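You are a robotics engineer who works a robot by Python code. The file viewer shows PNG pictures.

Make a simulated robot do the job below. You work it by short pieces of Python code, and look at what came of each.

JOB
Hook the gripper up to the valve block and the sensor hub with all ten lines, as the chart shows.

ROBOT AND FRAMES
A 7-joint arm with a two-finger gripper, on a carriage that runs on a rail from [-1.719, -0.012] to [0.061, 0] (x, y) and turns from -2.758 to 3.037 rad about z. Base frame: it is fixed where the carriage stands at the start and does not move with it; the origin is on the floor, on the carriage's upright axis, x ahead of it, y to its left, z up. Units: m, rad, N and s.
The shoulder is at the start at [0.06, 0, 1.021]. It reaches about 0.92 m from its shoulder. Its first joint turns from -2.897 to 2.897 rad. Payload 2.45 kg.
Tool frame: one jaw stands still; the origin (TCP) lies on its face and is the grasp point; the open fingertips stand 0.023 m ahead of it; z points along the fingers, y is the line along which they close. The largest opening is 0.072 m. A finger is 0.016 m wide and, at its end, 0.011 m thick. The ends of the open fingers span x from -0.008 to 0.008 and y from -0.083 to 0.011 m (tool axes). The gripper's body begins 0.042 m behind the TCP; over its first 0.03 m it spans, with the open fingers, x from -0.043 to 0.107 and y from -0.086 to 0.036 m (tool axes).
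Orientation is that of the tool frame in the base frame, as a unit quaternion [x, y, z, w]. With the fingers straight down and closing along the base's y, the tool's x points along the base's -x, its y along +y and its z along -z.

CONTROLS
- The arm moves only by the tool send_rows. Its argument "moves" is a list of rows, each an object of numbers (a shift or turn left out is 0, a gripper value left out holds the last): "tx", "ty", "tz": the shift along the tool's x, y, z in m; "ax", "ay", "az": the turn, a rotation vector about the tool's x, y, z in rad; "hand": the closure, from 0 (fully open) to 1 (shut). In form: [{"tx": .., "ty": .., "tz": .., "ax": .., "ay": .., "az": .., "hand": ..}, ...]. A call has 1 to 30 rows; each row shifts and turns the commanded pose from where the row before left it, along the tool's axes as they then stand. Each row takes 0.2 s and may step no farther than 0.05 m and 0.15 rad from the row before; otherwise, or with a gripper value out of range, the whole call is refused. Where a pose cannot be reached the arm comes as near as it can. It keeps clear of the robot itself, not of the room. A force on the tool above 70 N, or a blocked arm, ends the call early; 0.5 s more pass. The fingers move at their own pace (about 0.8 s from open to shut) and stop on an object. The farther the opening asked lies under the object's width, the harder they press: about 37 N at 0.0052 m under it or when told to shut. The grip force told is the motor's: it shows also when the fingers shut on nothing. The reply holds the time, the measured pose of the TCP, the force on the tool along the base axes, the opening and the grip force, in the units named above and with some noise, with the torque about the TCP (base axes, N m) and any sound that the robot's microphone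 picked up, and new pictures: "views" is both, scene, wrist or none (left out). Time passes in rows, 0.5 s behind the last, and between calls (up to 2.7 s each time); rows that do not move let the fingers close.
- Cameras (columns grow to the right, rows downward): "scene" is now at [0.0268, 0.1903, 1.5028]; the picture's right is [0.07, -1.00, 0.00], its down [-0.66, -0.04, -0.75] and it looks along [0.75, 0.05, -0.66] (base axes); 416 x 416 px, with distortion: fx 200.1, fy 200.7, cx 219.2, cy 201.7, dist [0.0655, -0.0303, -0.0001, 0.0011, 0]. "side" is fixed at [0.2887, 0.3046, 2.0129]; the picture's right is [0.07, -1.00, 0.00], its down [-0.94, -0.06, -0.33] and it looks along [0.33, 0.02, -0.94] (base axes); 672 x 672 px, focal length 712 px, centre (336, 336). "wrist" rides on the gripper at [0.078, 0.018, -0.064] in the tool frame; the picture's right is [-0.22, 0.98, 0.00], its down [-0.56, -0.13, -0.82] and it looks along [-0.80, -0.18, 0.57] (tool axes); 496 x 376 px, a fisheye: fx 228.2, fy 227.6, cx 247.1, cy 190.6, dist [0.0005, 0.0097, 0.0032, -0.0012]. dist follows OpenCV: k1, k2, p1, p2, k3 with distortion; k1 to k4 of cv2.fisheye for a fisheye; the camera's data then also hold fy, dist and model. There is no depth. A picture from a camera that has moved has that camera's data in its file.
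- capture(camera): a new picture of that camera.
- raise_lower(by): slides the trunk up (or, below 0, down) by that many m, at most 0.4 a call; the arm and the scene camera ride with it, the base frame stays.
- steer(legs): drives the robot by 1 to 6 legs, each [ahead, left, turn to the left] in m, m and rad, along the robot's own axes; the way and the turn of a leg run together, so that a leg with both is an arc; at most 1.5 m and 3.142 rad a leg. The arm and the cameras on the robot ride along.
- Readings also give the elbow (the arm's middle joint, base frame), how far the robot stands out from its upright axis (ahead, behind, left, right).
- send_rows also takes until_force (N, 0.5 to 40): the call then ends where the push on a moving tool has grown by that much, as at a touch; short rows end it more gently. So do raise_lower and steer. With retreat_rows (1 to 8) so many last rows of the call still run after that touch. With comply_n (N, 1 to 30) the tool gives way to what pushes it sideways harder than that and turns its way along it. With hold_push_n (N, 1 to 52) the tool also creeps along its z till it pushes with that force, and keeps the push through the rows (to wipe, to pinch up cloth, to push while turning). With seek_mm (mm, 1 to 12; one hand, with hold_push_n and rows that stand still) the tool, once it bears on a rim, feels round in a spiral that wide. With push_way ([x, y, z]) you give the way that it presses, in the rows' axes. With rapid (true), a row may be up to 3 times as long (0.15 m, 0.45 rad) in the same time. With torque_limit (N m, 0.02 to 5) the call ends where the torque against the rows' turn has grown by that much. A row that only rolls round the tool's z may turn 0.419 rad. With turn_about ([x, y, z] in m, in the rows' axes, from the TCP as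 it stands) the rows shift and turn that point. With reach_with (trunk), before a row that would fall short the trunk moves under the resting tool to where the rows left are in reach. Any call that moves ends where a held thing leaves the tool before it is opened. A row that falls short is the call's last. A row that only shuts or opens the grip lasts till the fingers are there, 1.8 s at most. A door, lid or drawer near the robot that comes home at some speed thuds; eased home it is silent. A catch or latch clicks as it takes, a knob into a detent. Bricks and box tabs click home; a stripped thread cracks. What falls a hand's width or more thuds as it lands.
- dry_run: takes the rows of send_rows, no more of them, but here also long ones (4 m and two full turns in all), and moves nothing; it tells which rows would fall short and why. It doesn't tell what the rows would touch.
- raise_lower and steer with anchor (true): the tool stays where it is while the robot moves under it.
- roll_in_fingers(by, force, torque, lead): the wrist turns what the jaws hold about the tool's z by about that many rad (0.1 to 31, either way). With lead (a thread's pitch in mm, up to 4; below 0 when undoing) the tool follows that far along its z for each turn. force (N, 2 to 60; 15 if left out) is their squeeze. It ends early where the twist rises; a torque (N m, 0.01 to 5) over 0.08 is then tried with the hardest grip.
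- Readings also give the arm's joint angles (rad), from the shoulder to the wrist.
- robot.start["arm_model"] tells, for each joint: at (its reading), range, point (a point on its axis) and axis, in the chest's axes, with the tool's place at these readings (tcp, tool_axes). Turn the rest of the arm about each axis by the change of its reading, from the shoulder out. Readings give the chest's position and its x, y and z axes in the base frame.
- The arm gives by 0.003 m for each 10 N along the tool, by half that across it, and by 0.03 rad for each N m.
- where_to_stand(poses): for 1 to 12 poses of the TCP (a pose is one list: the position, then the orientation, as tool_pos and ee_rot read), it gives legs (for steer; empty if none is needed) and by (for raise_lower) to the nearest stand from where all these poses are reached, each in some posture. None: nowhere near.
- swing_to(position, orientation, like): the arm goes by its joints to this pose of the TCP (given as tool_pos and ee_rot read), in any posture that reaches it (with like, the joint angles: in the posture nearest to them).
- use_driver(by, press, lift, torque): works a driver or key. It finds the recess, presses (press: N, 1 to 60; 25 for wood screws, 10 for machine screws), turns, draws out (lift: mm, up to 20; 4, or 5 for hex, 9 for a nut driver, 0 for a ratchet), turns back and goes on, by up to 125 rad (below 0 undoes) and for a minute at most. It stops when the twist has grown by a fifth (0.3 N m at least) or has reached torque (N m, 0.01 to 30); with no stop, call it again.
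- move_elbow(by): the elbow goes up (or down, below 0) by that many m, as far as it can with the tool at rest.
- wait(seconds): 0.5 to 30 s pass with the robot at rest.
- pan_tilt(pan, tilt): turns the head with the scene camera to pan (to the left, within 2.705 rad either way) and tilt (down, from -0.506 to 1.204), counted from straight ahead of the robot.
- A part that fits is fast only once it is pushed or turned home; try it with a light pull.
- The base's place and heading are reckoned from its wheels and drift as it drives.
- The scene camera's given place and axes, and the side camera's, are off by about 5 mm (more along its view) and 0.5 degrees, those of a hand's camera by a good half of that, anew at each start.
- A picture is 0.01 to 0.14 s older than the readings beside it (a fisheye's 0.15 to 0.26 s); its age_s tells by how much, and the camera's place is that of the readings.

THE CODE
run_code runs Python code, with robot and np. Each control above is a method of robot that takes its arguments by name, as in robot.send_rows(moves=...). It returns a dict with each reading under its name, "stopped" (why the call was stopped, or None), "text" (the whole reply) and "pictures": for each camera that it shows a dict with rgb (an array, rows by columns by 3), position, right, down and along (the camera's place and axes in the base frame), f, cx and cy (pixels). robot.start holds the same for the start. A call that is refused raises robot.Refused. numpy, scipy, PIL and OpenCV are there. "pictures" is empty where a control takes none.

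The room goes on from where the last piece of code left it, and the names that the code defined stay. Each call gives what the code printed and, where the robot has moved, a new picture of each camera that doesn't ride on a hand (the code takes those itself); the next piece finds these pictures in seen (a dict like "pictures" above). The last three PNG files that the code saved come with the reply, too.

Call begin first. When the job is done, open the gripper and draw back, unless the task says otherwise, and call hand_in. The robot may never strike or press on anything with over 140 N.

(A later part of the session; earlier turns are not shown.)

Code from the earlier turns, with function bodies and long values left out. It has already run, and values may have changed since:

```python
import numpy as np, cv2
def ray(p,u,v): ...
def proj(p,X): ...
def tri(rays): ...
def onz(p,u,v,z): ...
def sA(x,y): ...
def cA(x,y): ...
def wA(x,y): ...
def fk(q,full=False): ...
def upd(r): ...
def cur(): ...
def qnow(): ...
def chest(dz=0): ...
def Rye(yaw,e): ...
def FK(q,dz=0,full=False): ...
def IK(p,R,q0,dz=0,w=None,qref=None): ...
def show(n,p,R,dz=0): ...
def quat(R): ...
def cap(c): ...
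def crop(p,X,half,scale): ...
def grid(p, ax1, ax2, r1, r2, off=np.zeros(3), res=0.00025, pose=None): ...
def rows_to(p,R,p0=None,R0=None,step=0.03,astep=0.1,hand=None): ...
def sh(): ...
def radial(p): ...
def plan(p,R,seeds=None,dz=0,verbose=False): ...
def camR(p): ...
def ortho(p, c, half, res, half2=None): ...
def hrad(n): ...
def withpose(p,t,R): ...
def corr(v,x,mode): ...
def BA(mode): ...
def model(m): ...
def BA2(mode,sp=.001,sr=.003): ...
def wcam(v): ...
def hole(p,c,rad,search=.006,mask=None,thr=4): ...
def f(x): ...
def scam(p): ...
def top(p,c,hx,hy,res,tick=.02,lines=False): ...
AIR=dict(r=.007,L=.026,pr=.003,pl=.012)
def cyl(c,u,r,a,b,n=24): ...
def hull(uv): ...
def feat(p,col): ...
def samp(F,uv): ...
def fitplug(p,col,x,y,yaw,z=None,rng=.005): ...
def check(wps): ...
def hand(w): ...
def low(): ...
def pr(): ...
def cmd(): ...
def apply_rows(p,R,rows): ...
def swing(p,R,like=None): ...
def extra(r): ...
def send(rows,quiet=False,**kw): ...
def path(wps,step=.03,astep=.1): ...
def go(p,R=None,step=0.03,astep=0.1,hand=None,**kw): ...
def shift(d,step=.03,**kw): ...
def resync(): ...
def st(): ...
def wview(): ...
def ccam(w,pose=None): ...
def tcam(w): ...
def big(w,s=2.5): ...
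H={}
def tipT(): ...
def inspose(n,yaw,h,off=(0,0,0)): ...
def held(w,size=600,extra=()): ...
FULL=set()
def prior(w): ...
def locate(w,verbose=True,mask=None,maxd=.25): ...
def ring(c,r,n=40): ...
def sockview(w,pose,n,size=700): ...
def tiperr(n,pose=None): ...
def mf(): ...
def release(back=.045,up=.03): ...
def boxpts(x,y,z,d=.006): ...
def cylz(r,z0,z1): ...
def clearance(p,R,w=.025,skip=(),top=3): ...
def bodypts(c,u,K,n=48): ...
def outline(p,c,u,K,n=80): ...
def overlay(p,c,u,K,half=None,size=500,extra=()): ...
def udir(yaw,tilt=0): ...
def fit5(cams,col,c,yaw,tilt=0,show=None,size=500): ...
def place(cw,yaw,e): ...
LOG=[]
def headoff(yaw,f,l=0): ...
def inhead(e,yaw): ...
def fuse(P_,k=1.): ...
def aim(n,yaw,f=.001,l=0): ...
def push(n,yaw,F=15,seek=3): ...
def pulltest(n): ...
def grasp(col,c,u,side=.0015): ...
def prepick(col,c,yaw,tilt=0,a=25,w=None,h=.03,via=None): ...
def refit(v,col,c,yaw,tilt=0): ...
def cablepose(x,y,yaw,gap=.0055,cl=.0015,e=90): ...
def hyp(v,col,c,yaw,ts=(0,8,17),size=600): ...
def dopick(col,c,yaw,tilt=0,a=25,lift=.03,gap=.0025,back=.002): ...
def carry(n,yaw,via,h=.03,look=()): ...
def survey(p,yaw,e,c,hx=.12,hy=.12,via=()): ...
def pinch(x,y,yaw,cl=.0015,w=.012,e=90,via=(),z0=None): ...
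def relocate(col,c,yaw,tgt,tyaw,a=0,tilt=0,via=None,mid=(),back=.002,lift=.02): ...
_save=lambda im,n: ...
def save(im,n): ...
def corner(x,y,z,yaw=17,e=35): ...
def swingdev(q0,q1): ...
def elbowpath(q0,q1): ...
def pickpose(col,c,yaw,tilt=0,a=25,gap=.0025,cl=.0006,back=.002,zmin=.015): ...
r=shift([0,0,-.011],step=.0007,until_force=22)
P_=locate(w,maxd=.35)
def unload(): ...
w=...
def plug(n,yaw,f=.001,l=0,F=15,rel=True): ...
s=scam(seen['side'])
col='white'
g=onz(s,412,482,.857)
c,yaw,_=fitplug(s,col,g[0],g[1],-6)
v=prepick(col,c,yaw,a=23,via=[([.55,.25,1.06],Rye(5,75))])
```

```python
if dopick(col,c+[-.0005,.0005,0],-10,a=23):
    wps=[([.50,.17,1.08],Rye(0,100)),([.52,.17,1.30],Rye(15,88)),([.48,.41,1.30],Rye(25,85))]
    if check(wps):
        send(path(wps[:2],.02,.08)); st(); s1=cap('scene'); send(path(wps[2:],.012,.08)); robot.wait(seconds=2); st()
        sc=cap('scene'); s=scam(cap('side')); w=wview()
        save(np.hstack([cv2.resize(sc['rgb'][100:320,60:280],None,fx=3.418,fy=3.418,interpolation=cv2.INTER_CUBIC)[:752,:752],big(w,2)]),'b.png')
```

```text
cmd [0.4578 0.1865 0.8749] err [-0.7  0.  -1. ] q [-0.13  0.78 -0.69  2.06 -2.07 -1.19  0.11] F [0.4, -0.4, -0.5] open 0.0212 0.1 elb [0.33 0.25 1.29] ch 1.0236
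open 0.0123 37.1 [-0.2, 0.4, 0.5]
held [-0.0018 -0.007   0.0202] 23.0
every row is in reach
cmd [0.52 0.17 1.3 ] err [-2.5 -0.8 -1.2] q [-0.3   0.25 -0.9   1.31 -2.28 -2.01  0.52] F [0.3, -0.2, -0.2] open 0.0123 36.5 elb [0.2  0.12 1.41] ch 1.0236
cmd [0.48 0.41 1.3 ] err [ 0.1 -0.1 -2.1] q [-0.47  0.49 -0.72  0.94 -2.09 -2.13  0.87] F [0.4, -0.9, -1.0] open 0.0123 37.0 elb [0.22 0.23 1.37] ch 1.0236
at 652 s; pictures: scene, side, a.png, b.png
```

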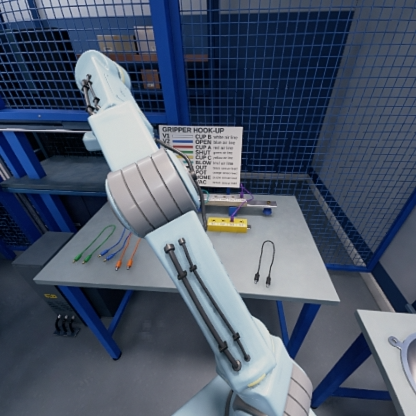

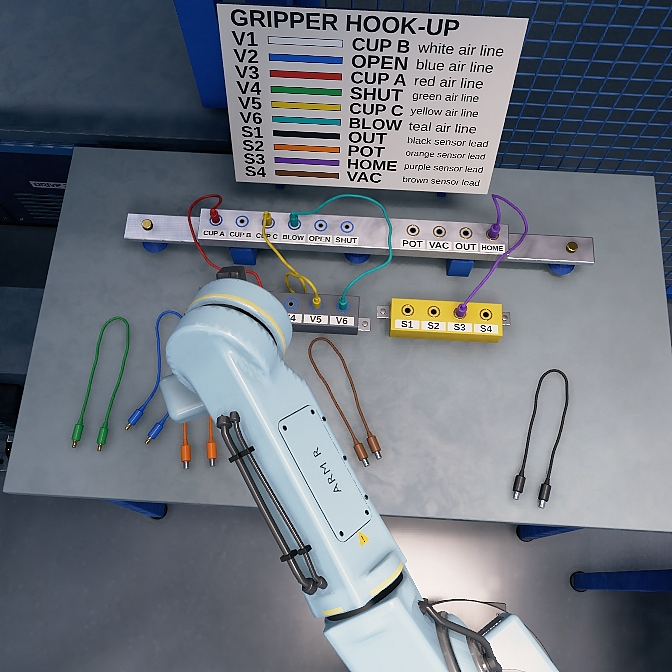

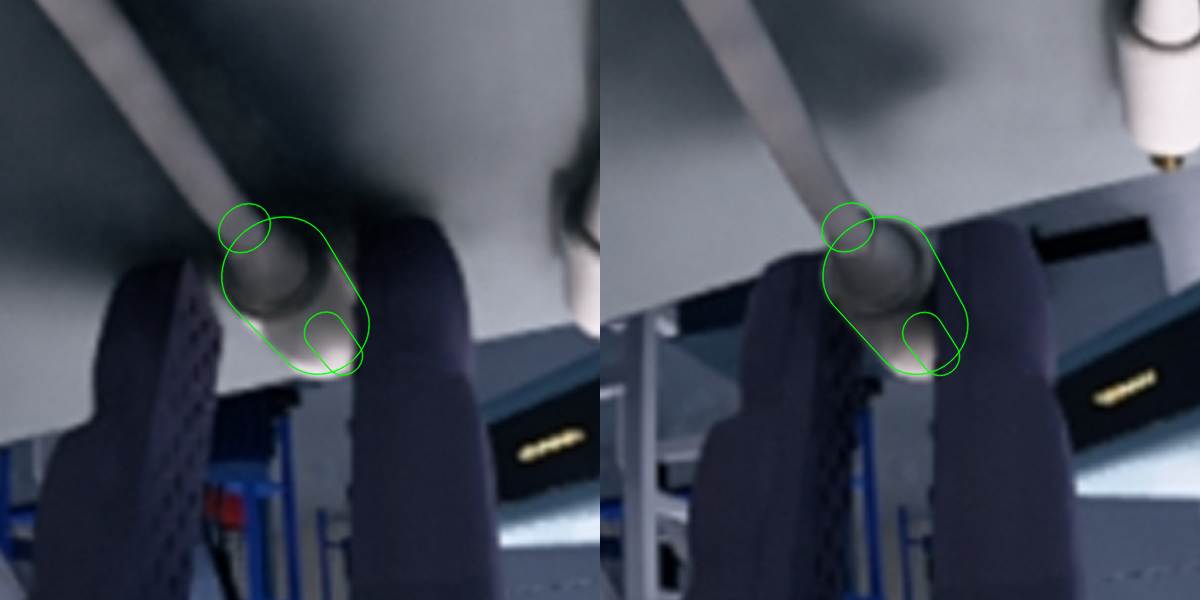

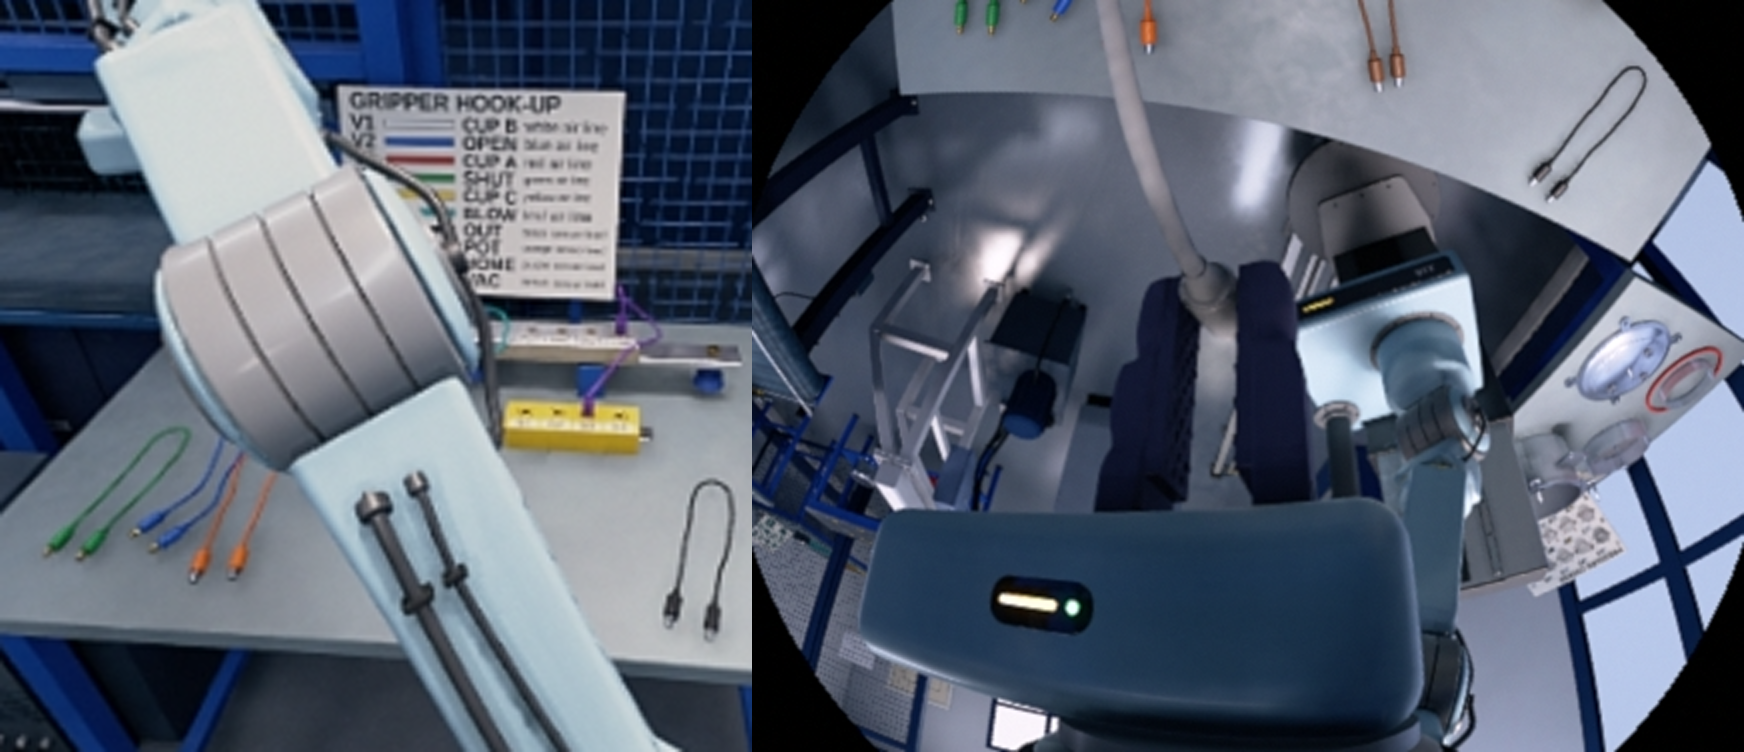

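```python
go([.45,.41,1.27],Rye(15,62),step=.01,astep=.05); robot.wait(seconds=2); st(); w=wview(); s=scam(cap('side')); save(big(w,2),'a.png')
```

```text
cmd [0.45 0.41 1.27] err [-0.2 -0.2 -0.4] q [-1.03  0.3  -1.07  1.46 -2.73 -1.28  0.8 ] F [-0.1, 0.5, -1.3] open 0.0123 36.8 elb [0.12 0.18 1.4 ] ch 1.0229
at 660 s; pictures: scene, side, a.png
```

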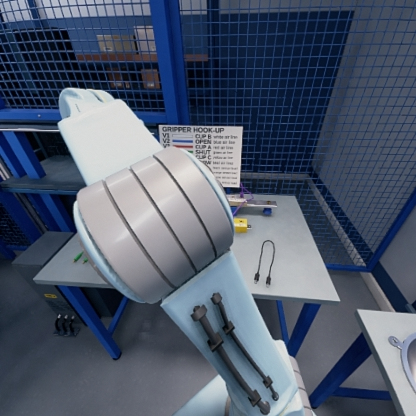

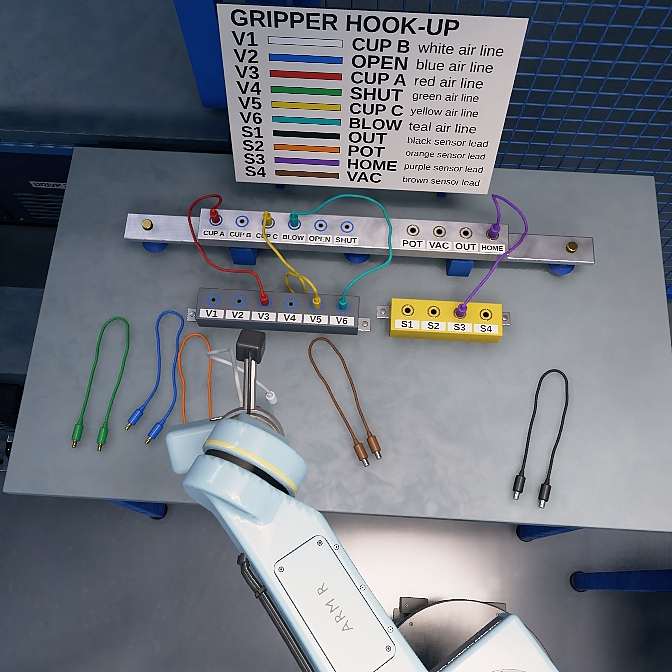

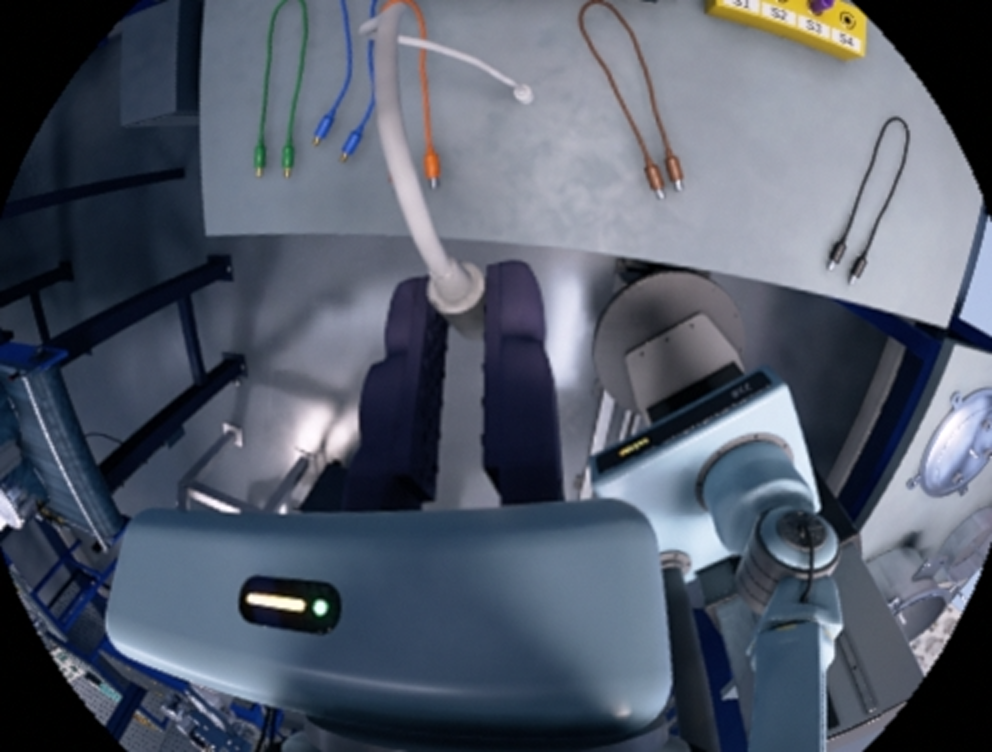

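```python
w=carry('V1',8,[([.42,.39,1.20],Rye(15,68)),([.50,.43,1.10],Rye(15,58)),([.60,.49,1.03],Rye(12,42)),([.68,.53,.98],Rye(8,28))],look=(2,))
```

```text
clear [(6.2, 'fix', 'valve'), (6.2, 'mov', 'valve'), (31.8, 'housing', 'valve')]
every row is in reach
cmd [0.7149 0.5364 0.9546] err [-0.2  1.2  1.6] q [-0.62  1.37 -1.22  1.18 -2.17 -0.2   0.39] F [-1.0, 0.1, 0.2] open 0.0123 36.8 elb [0.24 0.41 1.09] ch 1.0234
locate ['V2', 'V4'] [0.   0.01] true-cmd [-0.6  0.6  0.8] [-4.6  1.4  1.8]
[-0.6  0.6 30.7]
at 670 s; pictures: scene, side, b.png
```

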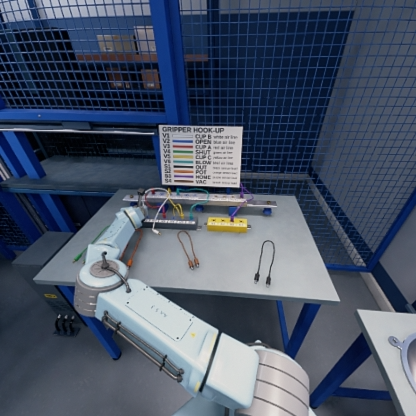

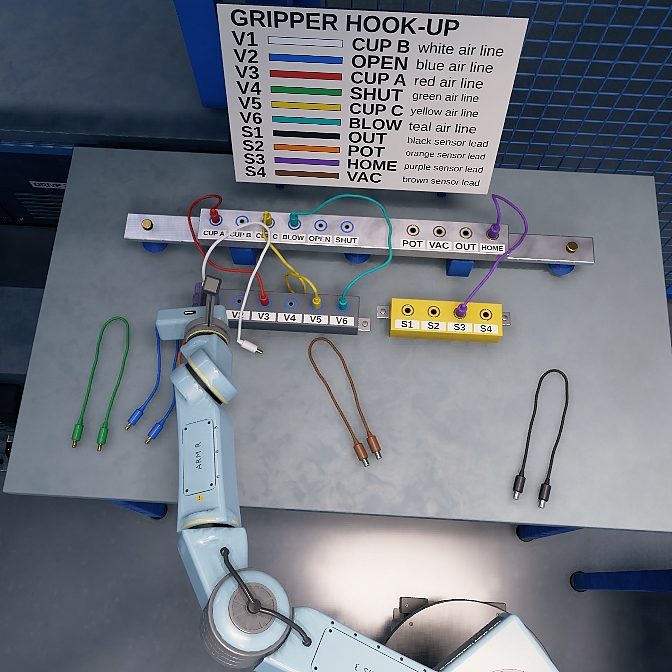

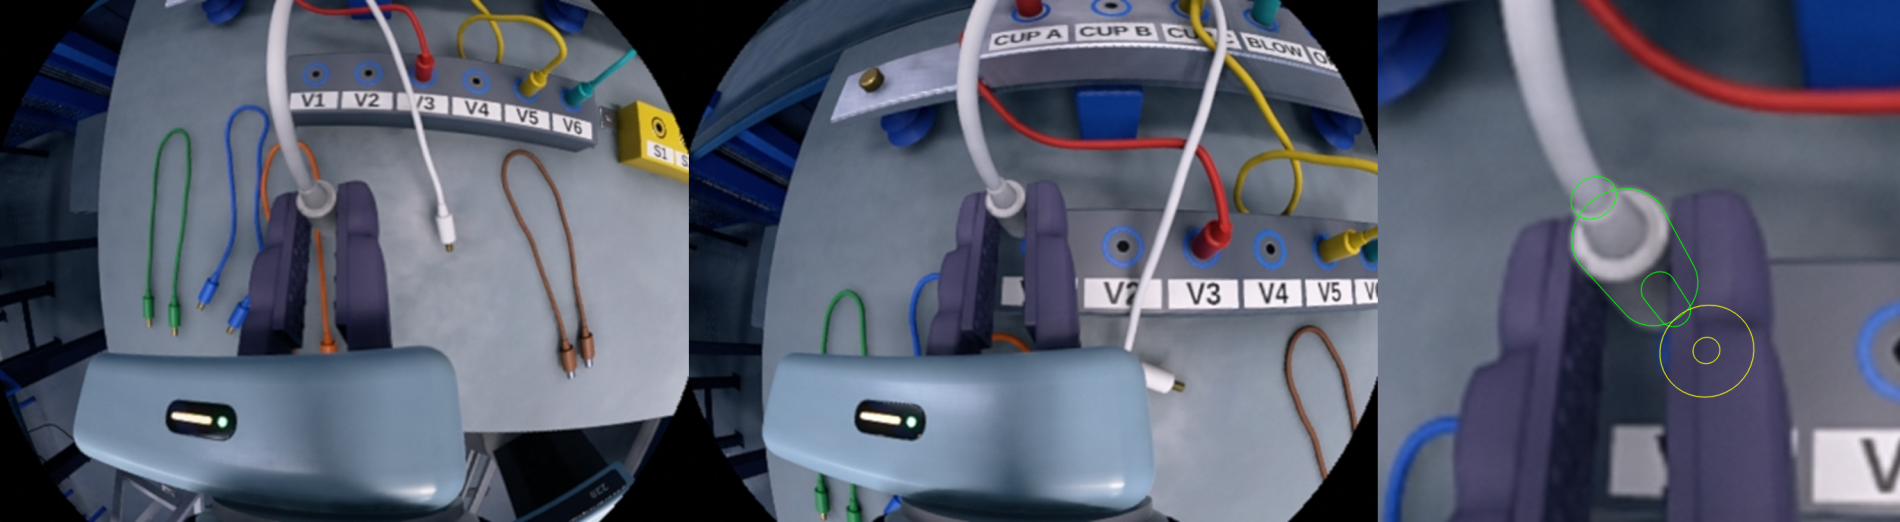

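```python
if plug('V1',8,f=.0012):
    ct,s=survey([.62,.42,1.0],22,45,[.66,.48],.08,.08,via=[([.64,.51,1.0],Rye(15,35))])
```

```text
locate ['V2', 'V4'] [0.01 0.02] true-cmd [-0.7  0.1  0.2] [-6.3  1.3  2.7]
locate ['V2', 'V4'] [0.01 0.02] true-cmd [ 0.4 -1.  -0.9] [3.5 2.  2.8]
touch [ 0.5  0.  -2.8] [-2.1, -0.4, 0.3] stopped in row 10: the force on the tool
  > the tool went since the first touch: [-0.0014, -0.0006, -0.0073] | heard: snap | stopped in row 10: it sank and bears again, or is held from two sides; the commanded pose is now the measured one
seated [  0.8   0.1 -11.9] [  1.3   0.5 -12. ] snap True
cmd [0.7144 0.5361 0.9115] err [0. 0. 0.] q [-0.62  1.46 -1.22  1.19 -2.12 -0.08  0.38] F [-3.4, -0.7, 0.6] open 0.0123 37.0 elb [0.24 0.42 1.06] ch 1.0234
pull [-3.52 -0.58  0.39] -> [-2.64 -0.57 -3.89] after 3 mm; tip z -12.0 -12.0 HOLDS
cmd [0.673  0.527  0.9584] err [ 0.6  0.3 -1.1] q [-0.72  1.3  -1.14  1.39 -2.18  0.01  0.26] F [0.5, -0.2, 0.0] open 0.0211 0.1 elb [0.2  0.42 1.12] ch 1.0234
every row is in reach
cmd [0.62 0.42 1.  ] err [ 0.6 -0.1 -2. ] q [-0.33  0.66 -0.46  1.76 -2.51 -0.03 -0.24] F [-0.3, 0.0, -0.9] open 0.0211 0.1 elb [0.26 0.26 1.32] ch 1.0234
at 692 s; pictures: scene, side, a.png, c.png, b.png
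```

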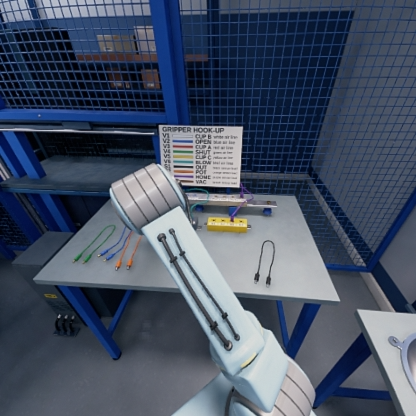

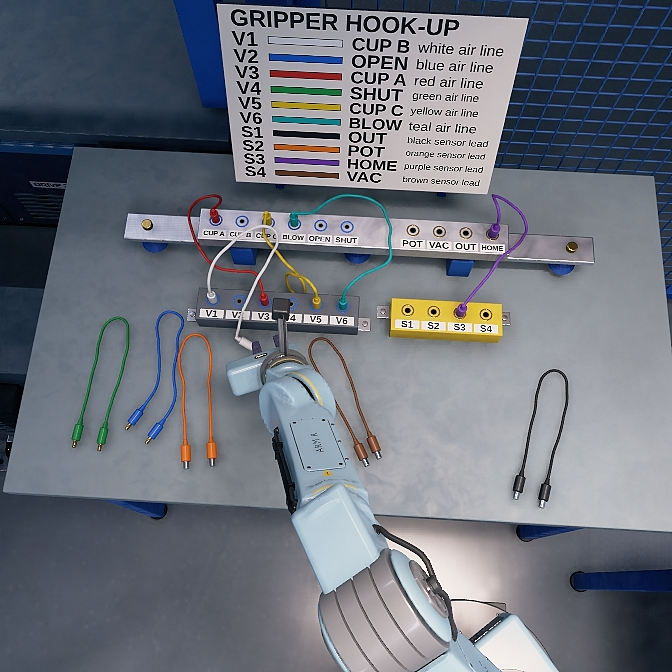

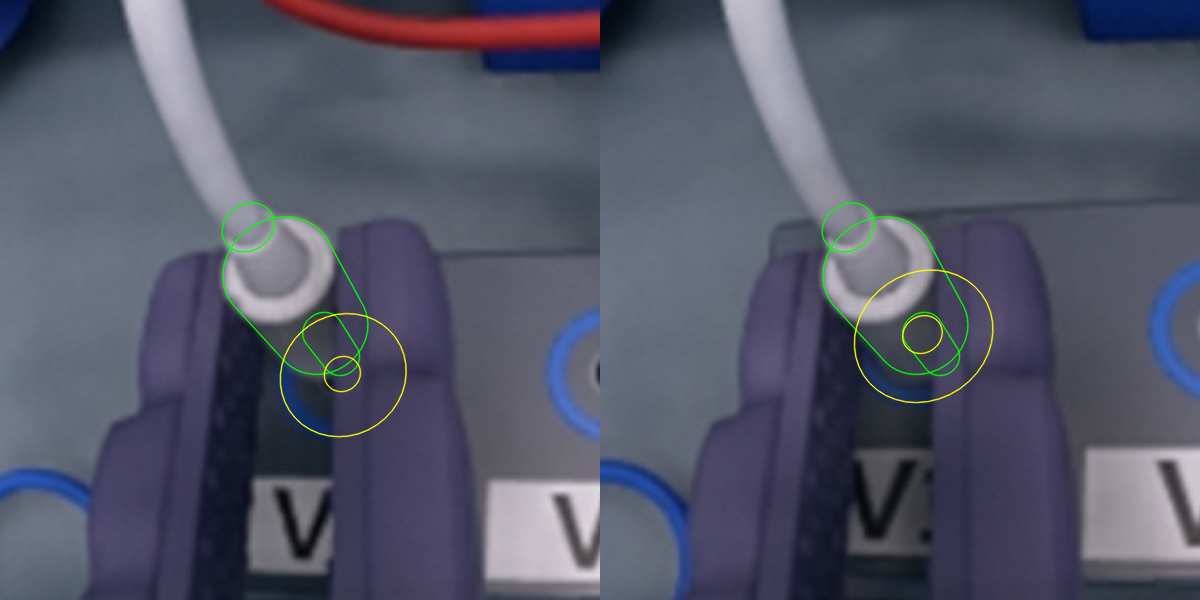

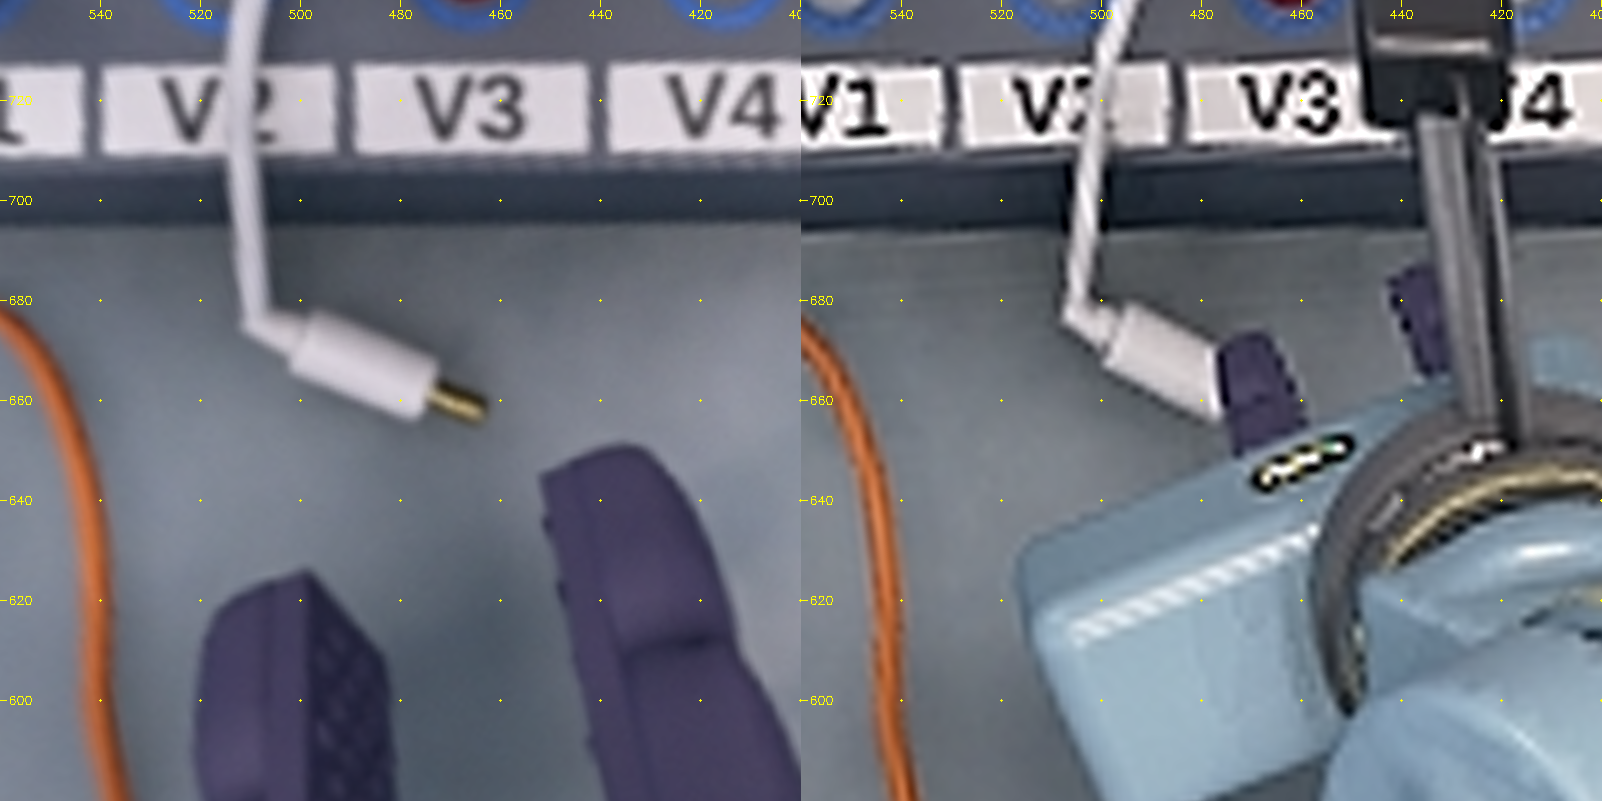

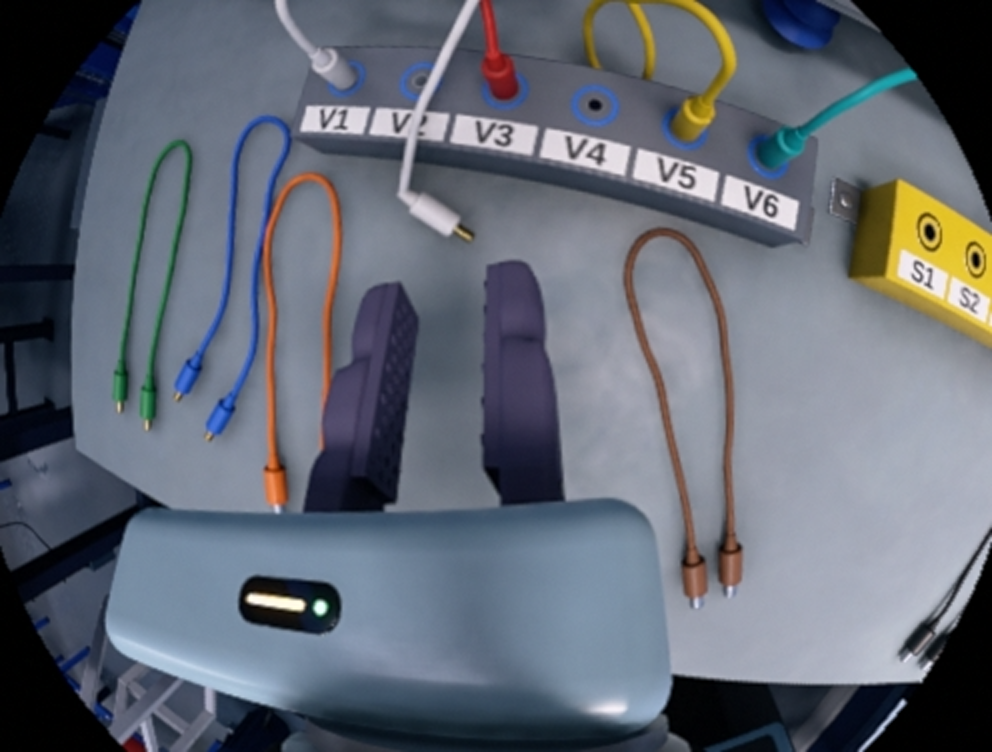

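```python
col='white'
def fromtop(px,py,c,hx,hy,res): return np.array([c[0]+hx-py*res,c[1]+hy-px*res,.857])
def tri2(ca,pa,cb,pb,c,h):
    res=2*h/800; A=fromtop(*pa,c,h,h,res); B=fromtop(pb[0]-801,pb[1],c,h,h,res)
    return tri([ray(ca,*proj(ca,A)[0]),ray(cb,*proj(cb,B)[0])])
print('joint',tri2(ct,(252,320),s,(1075,314),[.66,.48],.08))
c,yaw,tilt=fit5([ct,s],col,np.array([.666,.485,.861]),70,10,show='a.png')
for a in (20,15,10):
    p,R=pickpose(col,np.array([.666,.485,.861]),70,20,a=a); print(a,clearance(p,R,.021),plan(p+[0,0,.03],R,seeds=[[-.1,1.2,-.4,.6,-2.2,-1.8,-.3]]))
```

```text
joint (array([0.6731, 0.5032, 0.8708]), [np.float64(0.0007233098172329804), np.float64(0.0007233098172330979)])
fit5 [0.6665 0.4854 0.8603] yaw 67.1 tilt 14.4 score 0.227
20 [(6.4, 'fix', 'valve'), (6.7, 'cam', 'V1'), (24.0, 'housing', 'V3')] (array([-0.0584,  1.2839, -0.4024,  0.4814, -2.2363, -1.6943, -0.1459]), np.float64(1.3012687130669405e-07), np.float64(5.751667074727523e-07))
15 [(6.2, 'fix', 'valve'), (13.1, 'cam', 'V1'), (24.0, 'housing', 'V3')] (array([-0.0822,  1.1952, -0.4043,  0.6948, -2.2682, -1.4667, -0.3116]), np.float64(7.091752472843933e-08), np.float64(4.322977078900204e-07))
10 [(6.0, 'fix', 'valve'), (19.9, 'cam', 'V1'), (24.0, 'housing', 'V3')] (array([-0.0931,  1.1368, -0.4051,  0.8395, -2.2549, -1.2967, -0.4502]), np.float64(1.3017363772644266e-07), np.float64(7.641753333579204e-07))
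at 692 s; pictures: a.png
```

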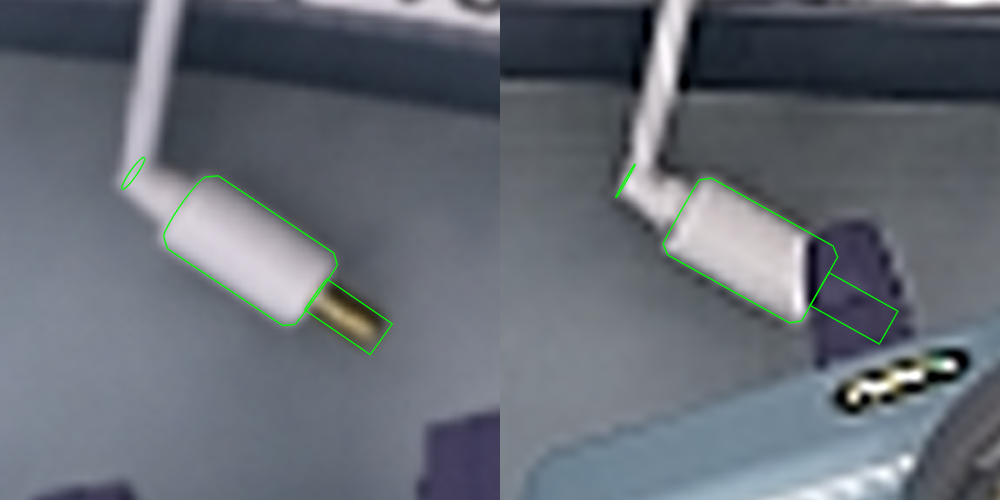

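```python
c=np.array([.6662,.4848,.8615]); yaw=69; tilt=20
p,R=pickpose(col,c,yaw,tilt,a=17); print(clearance(p,R,.021))
wps=[([.60,.44,.99],Rye(50,75)),(p+[-.045,-.015,.04],R),(p+[0,0,.025],R)]
if check(wps):
    send(path(wps[:2])); resync(); v0=wview(); go(*wps[2],step=.006,until_force=4); v=wview(); st()
    save(np.vstack([hyp(x,col,c,yaw,(12,19,26)) for x in (v0,v)]),'a.png'); save(big(v,2),'b.png')
    fit5([ct,s,ccam(v0),ccam(v)],col,c,yaw,12)
```

```text
[(6.0, 'fix', 'valve'), (11.0, 'cam', 'V1'), (23.7, 'housing', 'V3')]
every row is in reach
cmd [0.6755 0.4824 0.9022] err [-0.8 -0.3  0.2] q [-0.05  1.21 -0.28  0.65 -2.4  -1.5  -0.22] F [-0.2, -0.6, 0.4] open 0.0211 0.0 elb [0.4  0.29 1.14] ch 1.0233
fit5 [0.6659 0.4844 0.862 ] yaw 67.5 tilt 16.6 score 0.165
at 699 s; pictures: scene, side, a.png, b.png
```

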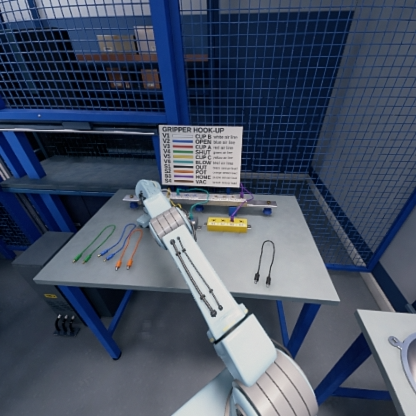

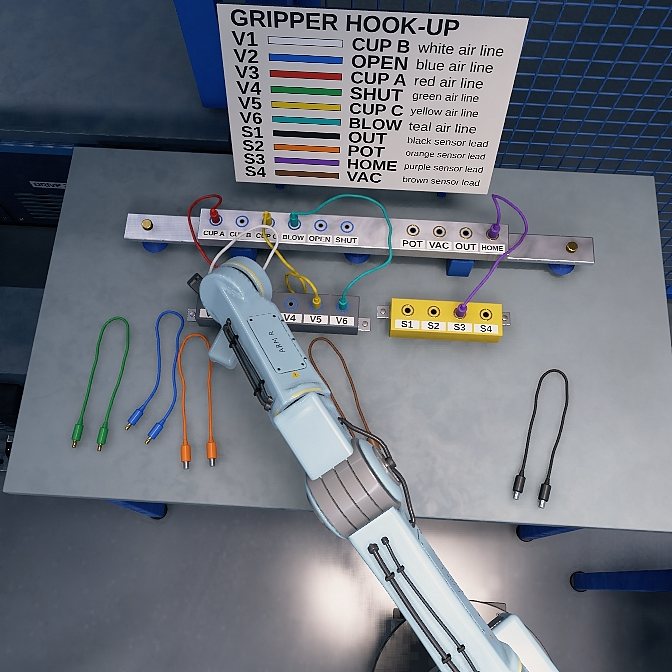

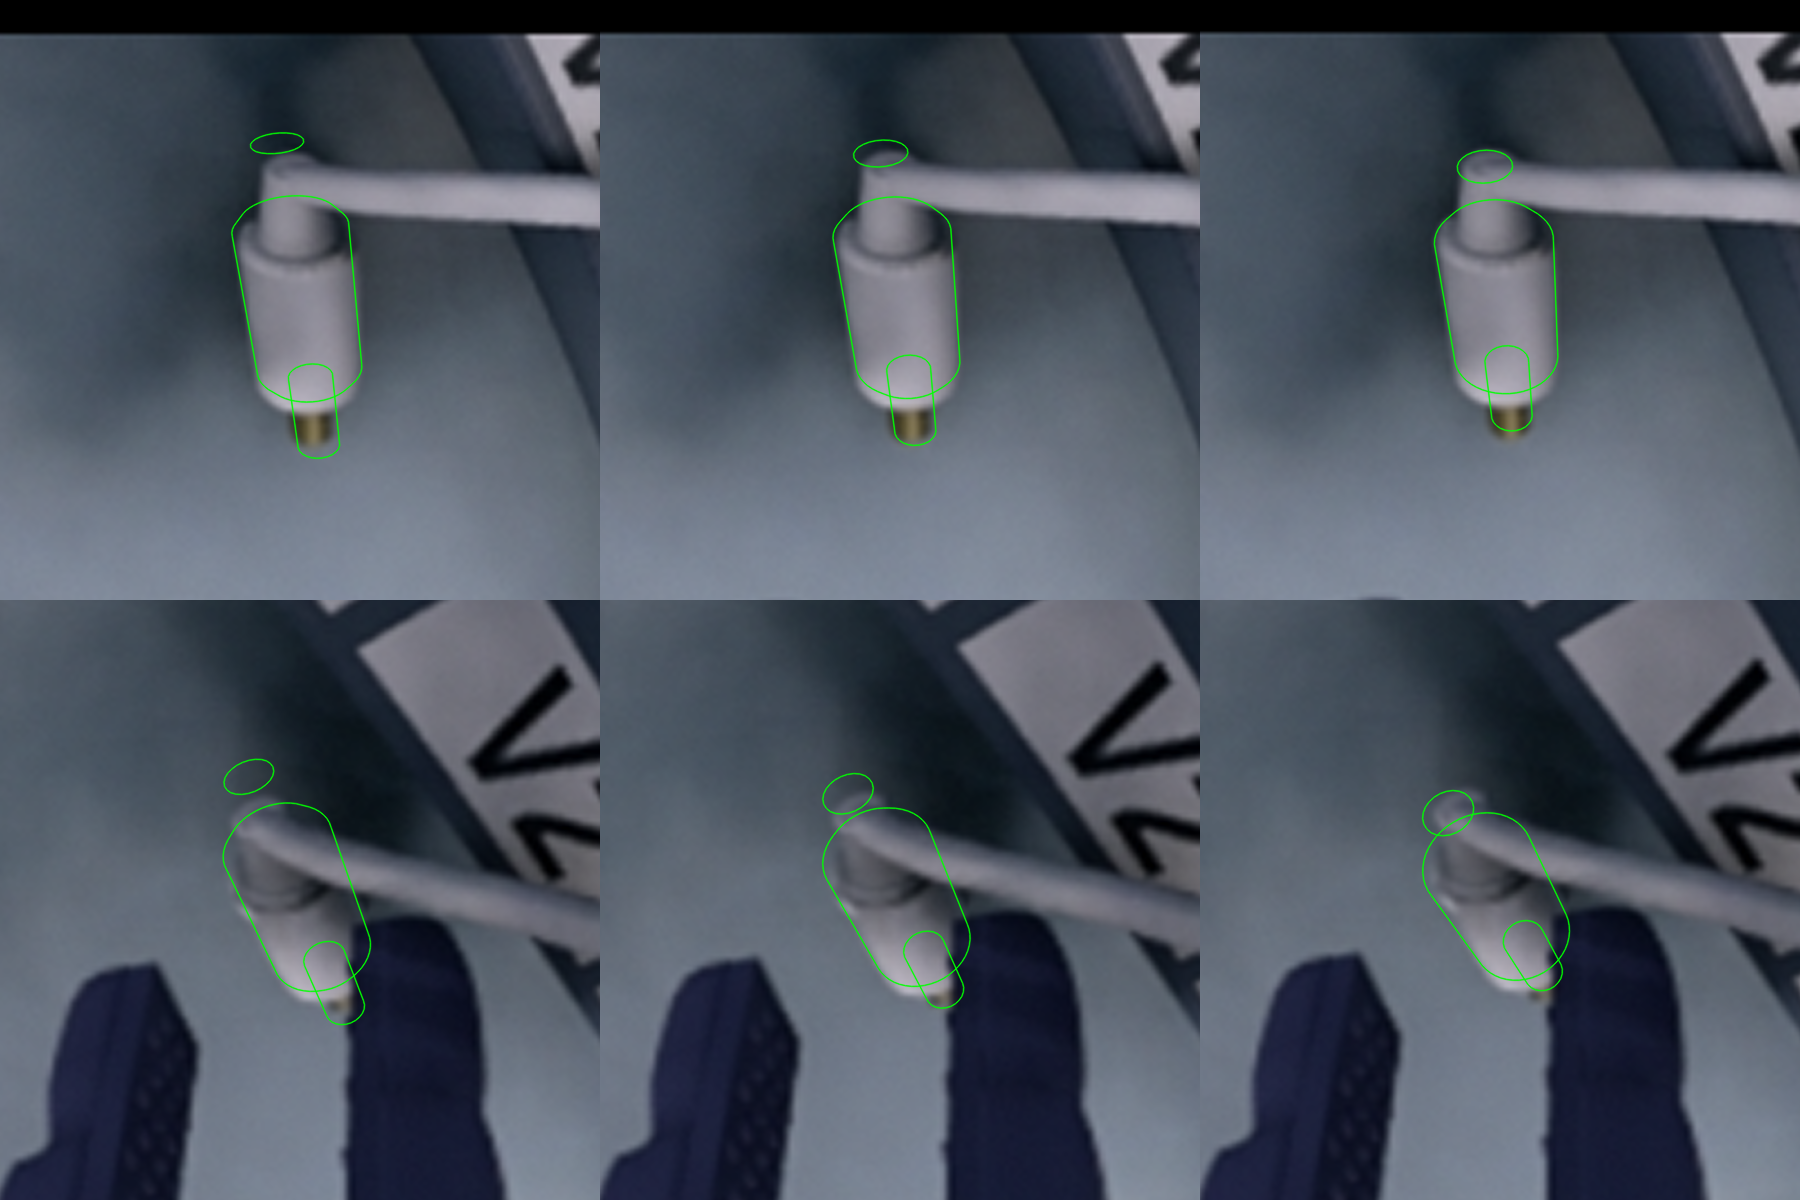

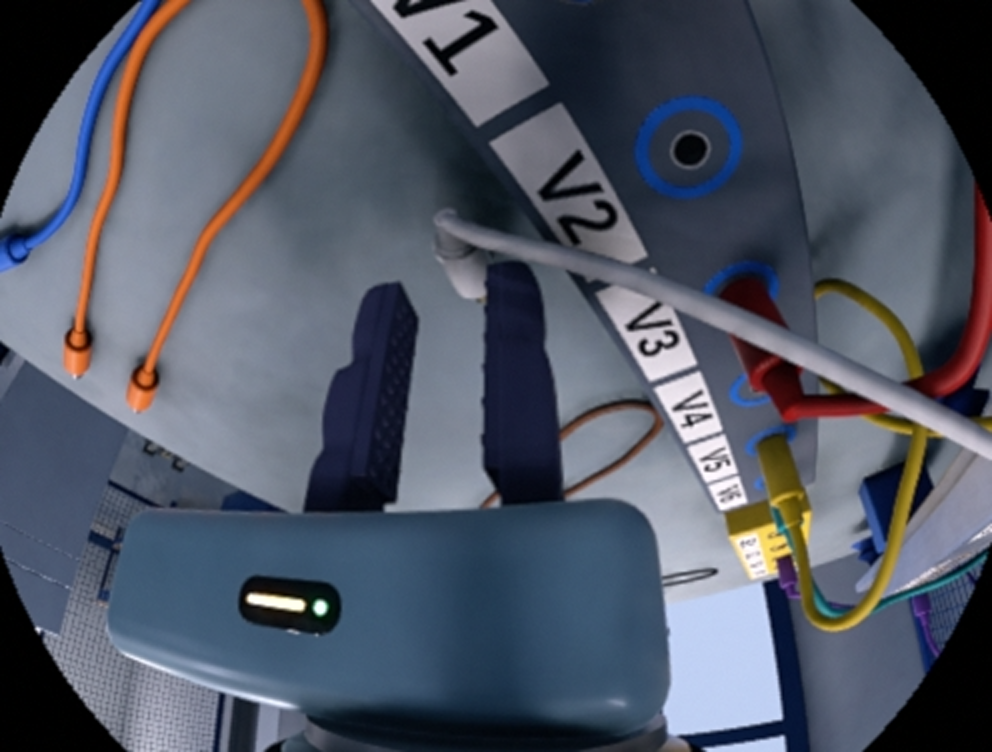

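```python
c=np.array([.6657,.4835,.862])
if dopick(col,c,69,22.5,a=20):
    carry('CUPB',17,[([.63,.47,.97],Rye(62,85)),([.66,.48,1.13],Rye(35,52)),([.76,.49,1.15],Rye(20,26)),inspose('CUPB',17,.09)],h=.04,look=(2,))
```

```text
cmd [0.675  0.4812 0.8778] err [-0.6 -0.1 -0.3] q [-0.05  1.24 -0.29  0.65 -2.4  -1.47 -0.23] F [-0.8, 0.7, 0.9] open 0.0211 0.0 elb [0.4  0.29 1.12] ch 1.0233
open 0.0122 36.8 [0.2, -0.3, 0.6]
held [-0.0019 -0.007   0.0157] 20.0
clear [(4.7, 'fix', 'bar'), (4.7, 'mov', 'bar'), (15.2, 'fix', 'CUPC')]
every row is in reach
cmd [0.8404 0.4917 1.0221] err [ 1.2  0.7 -0.5] q [-0.18  1.25 -0.84  0.78 -2.35 -0.15  0.1 ] F [0.2, -0.5, 0.2] open 0.0122 37.2 elb [0.38 0.32 1.13] ch 1.0233
locate ['OPEN', 'SHUT'] [0.02 0.03] true-cmd [ 0.7  0.7 -0.1] [ 1.  -1.1 -1.7]
[ 0.9  0.5 39.9]
at 715 s; pictures: scene, side, a.png, b.png
```

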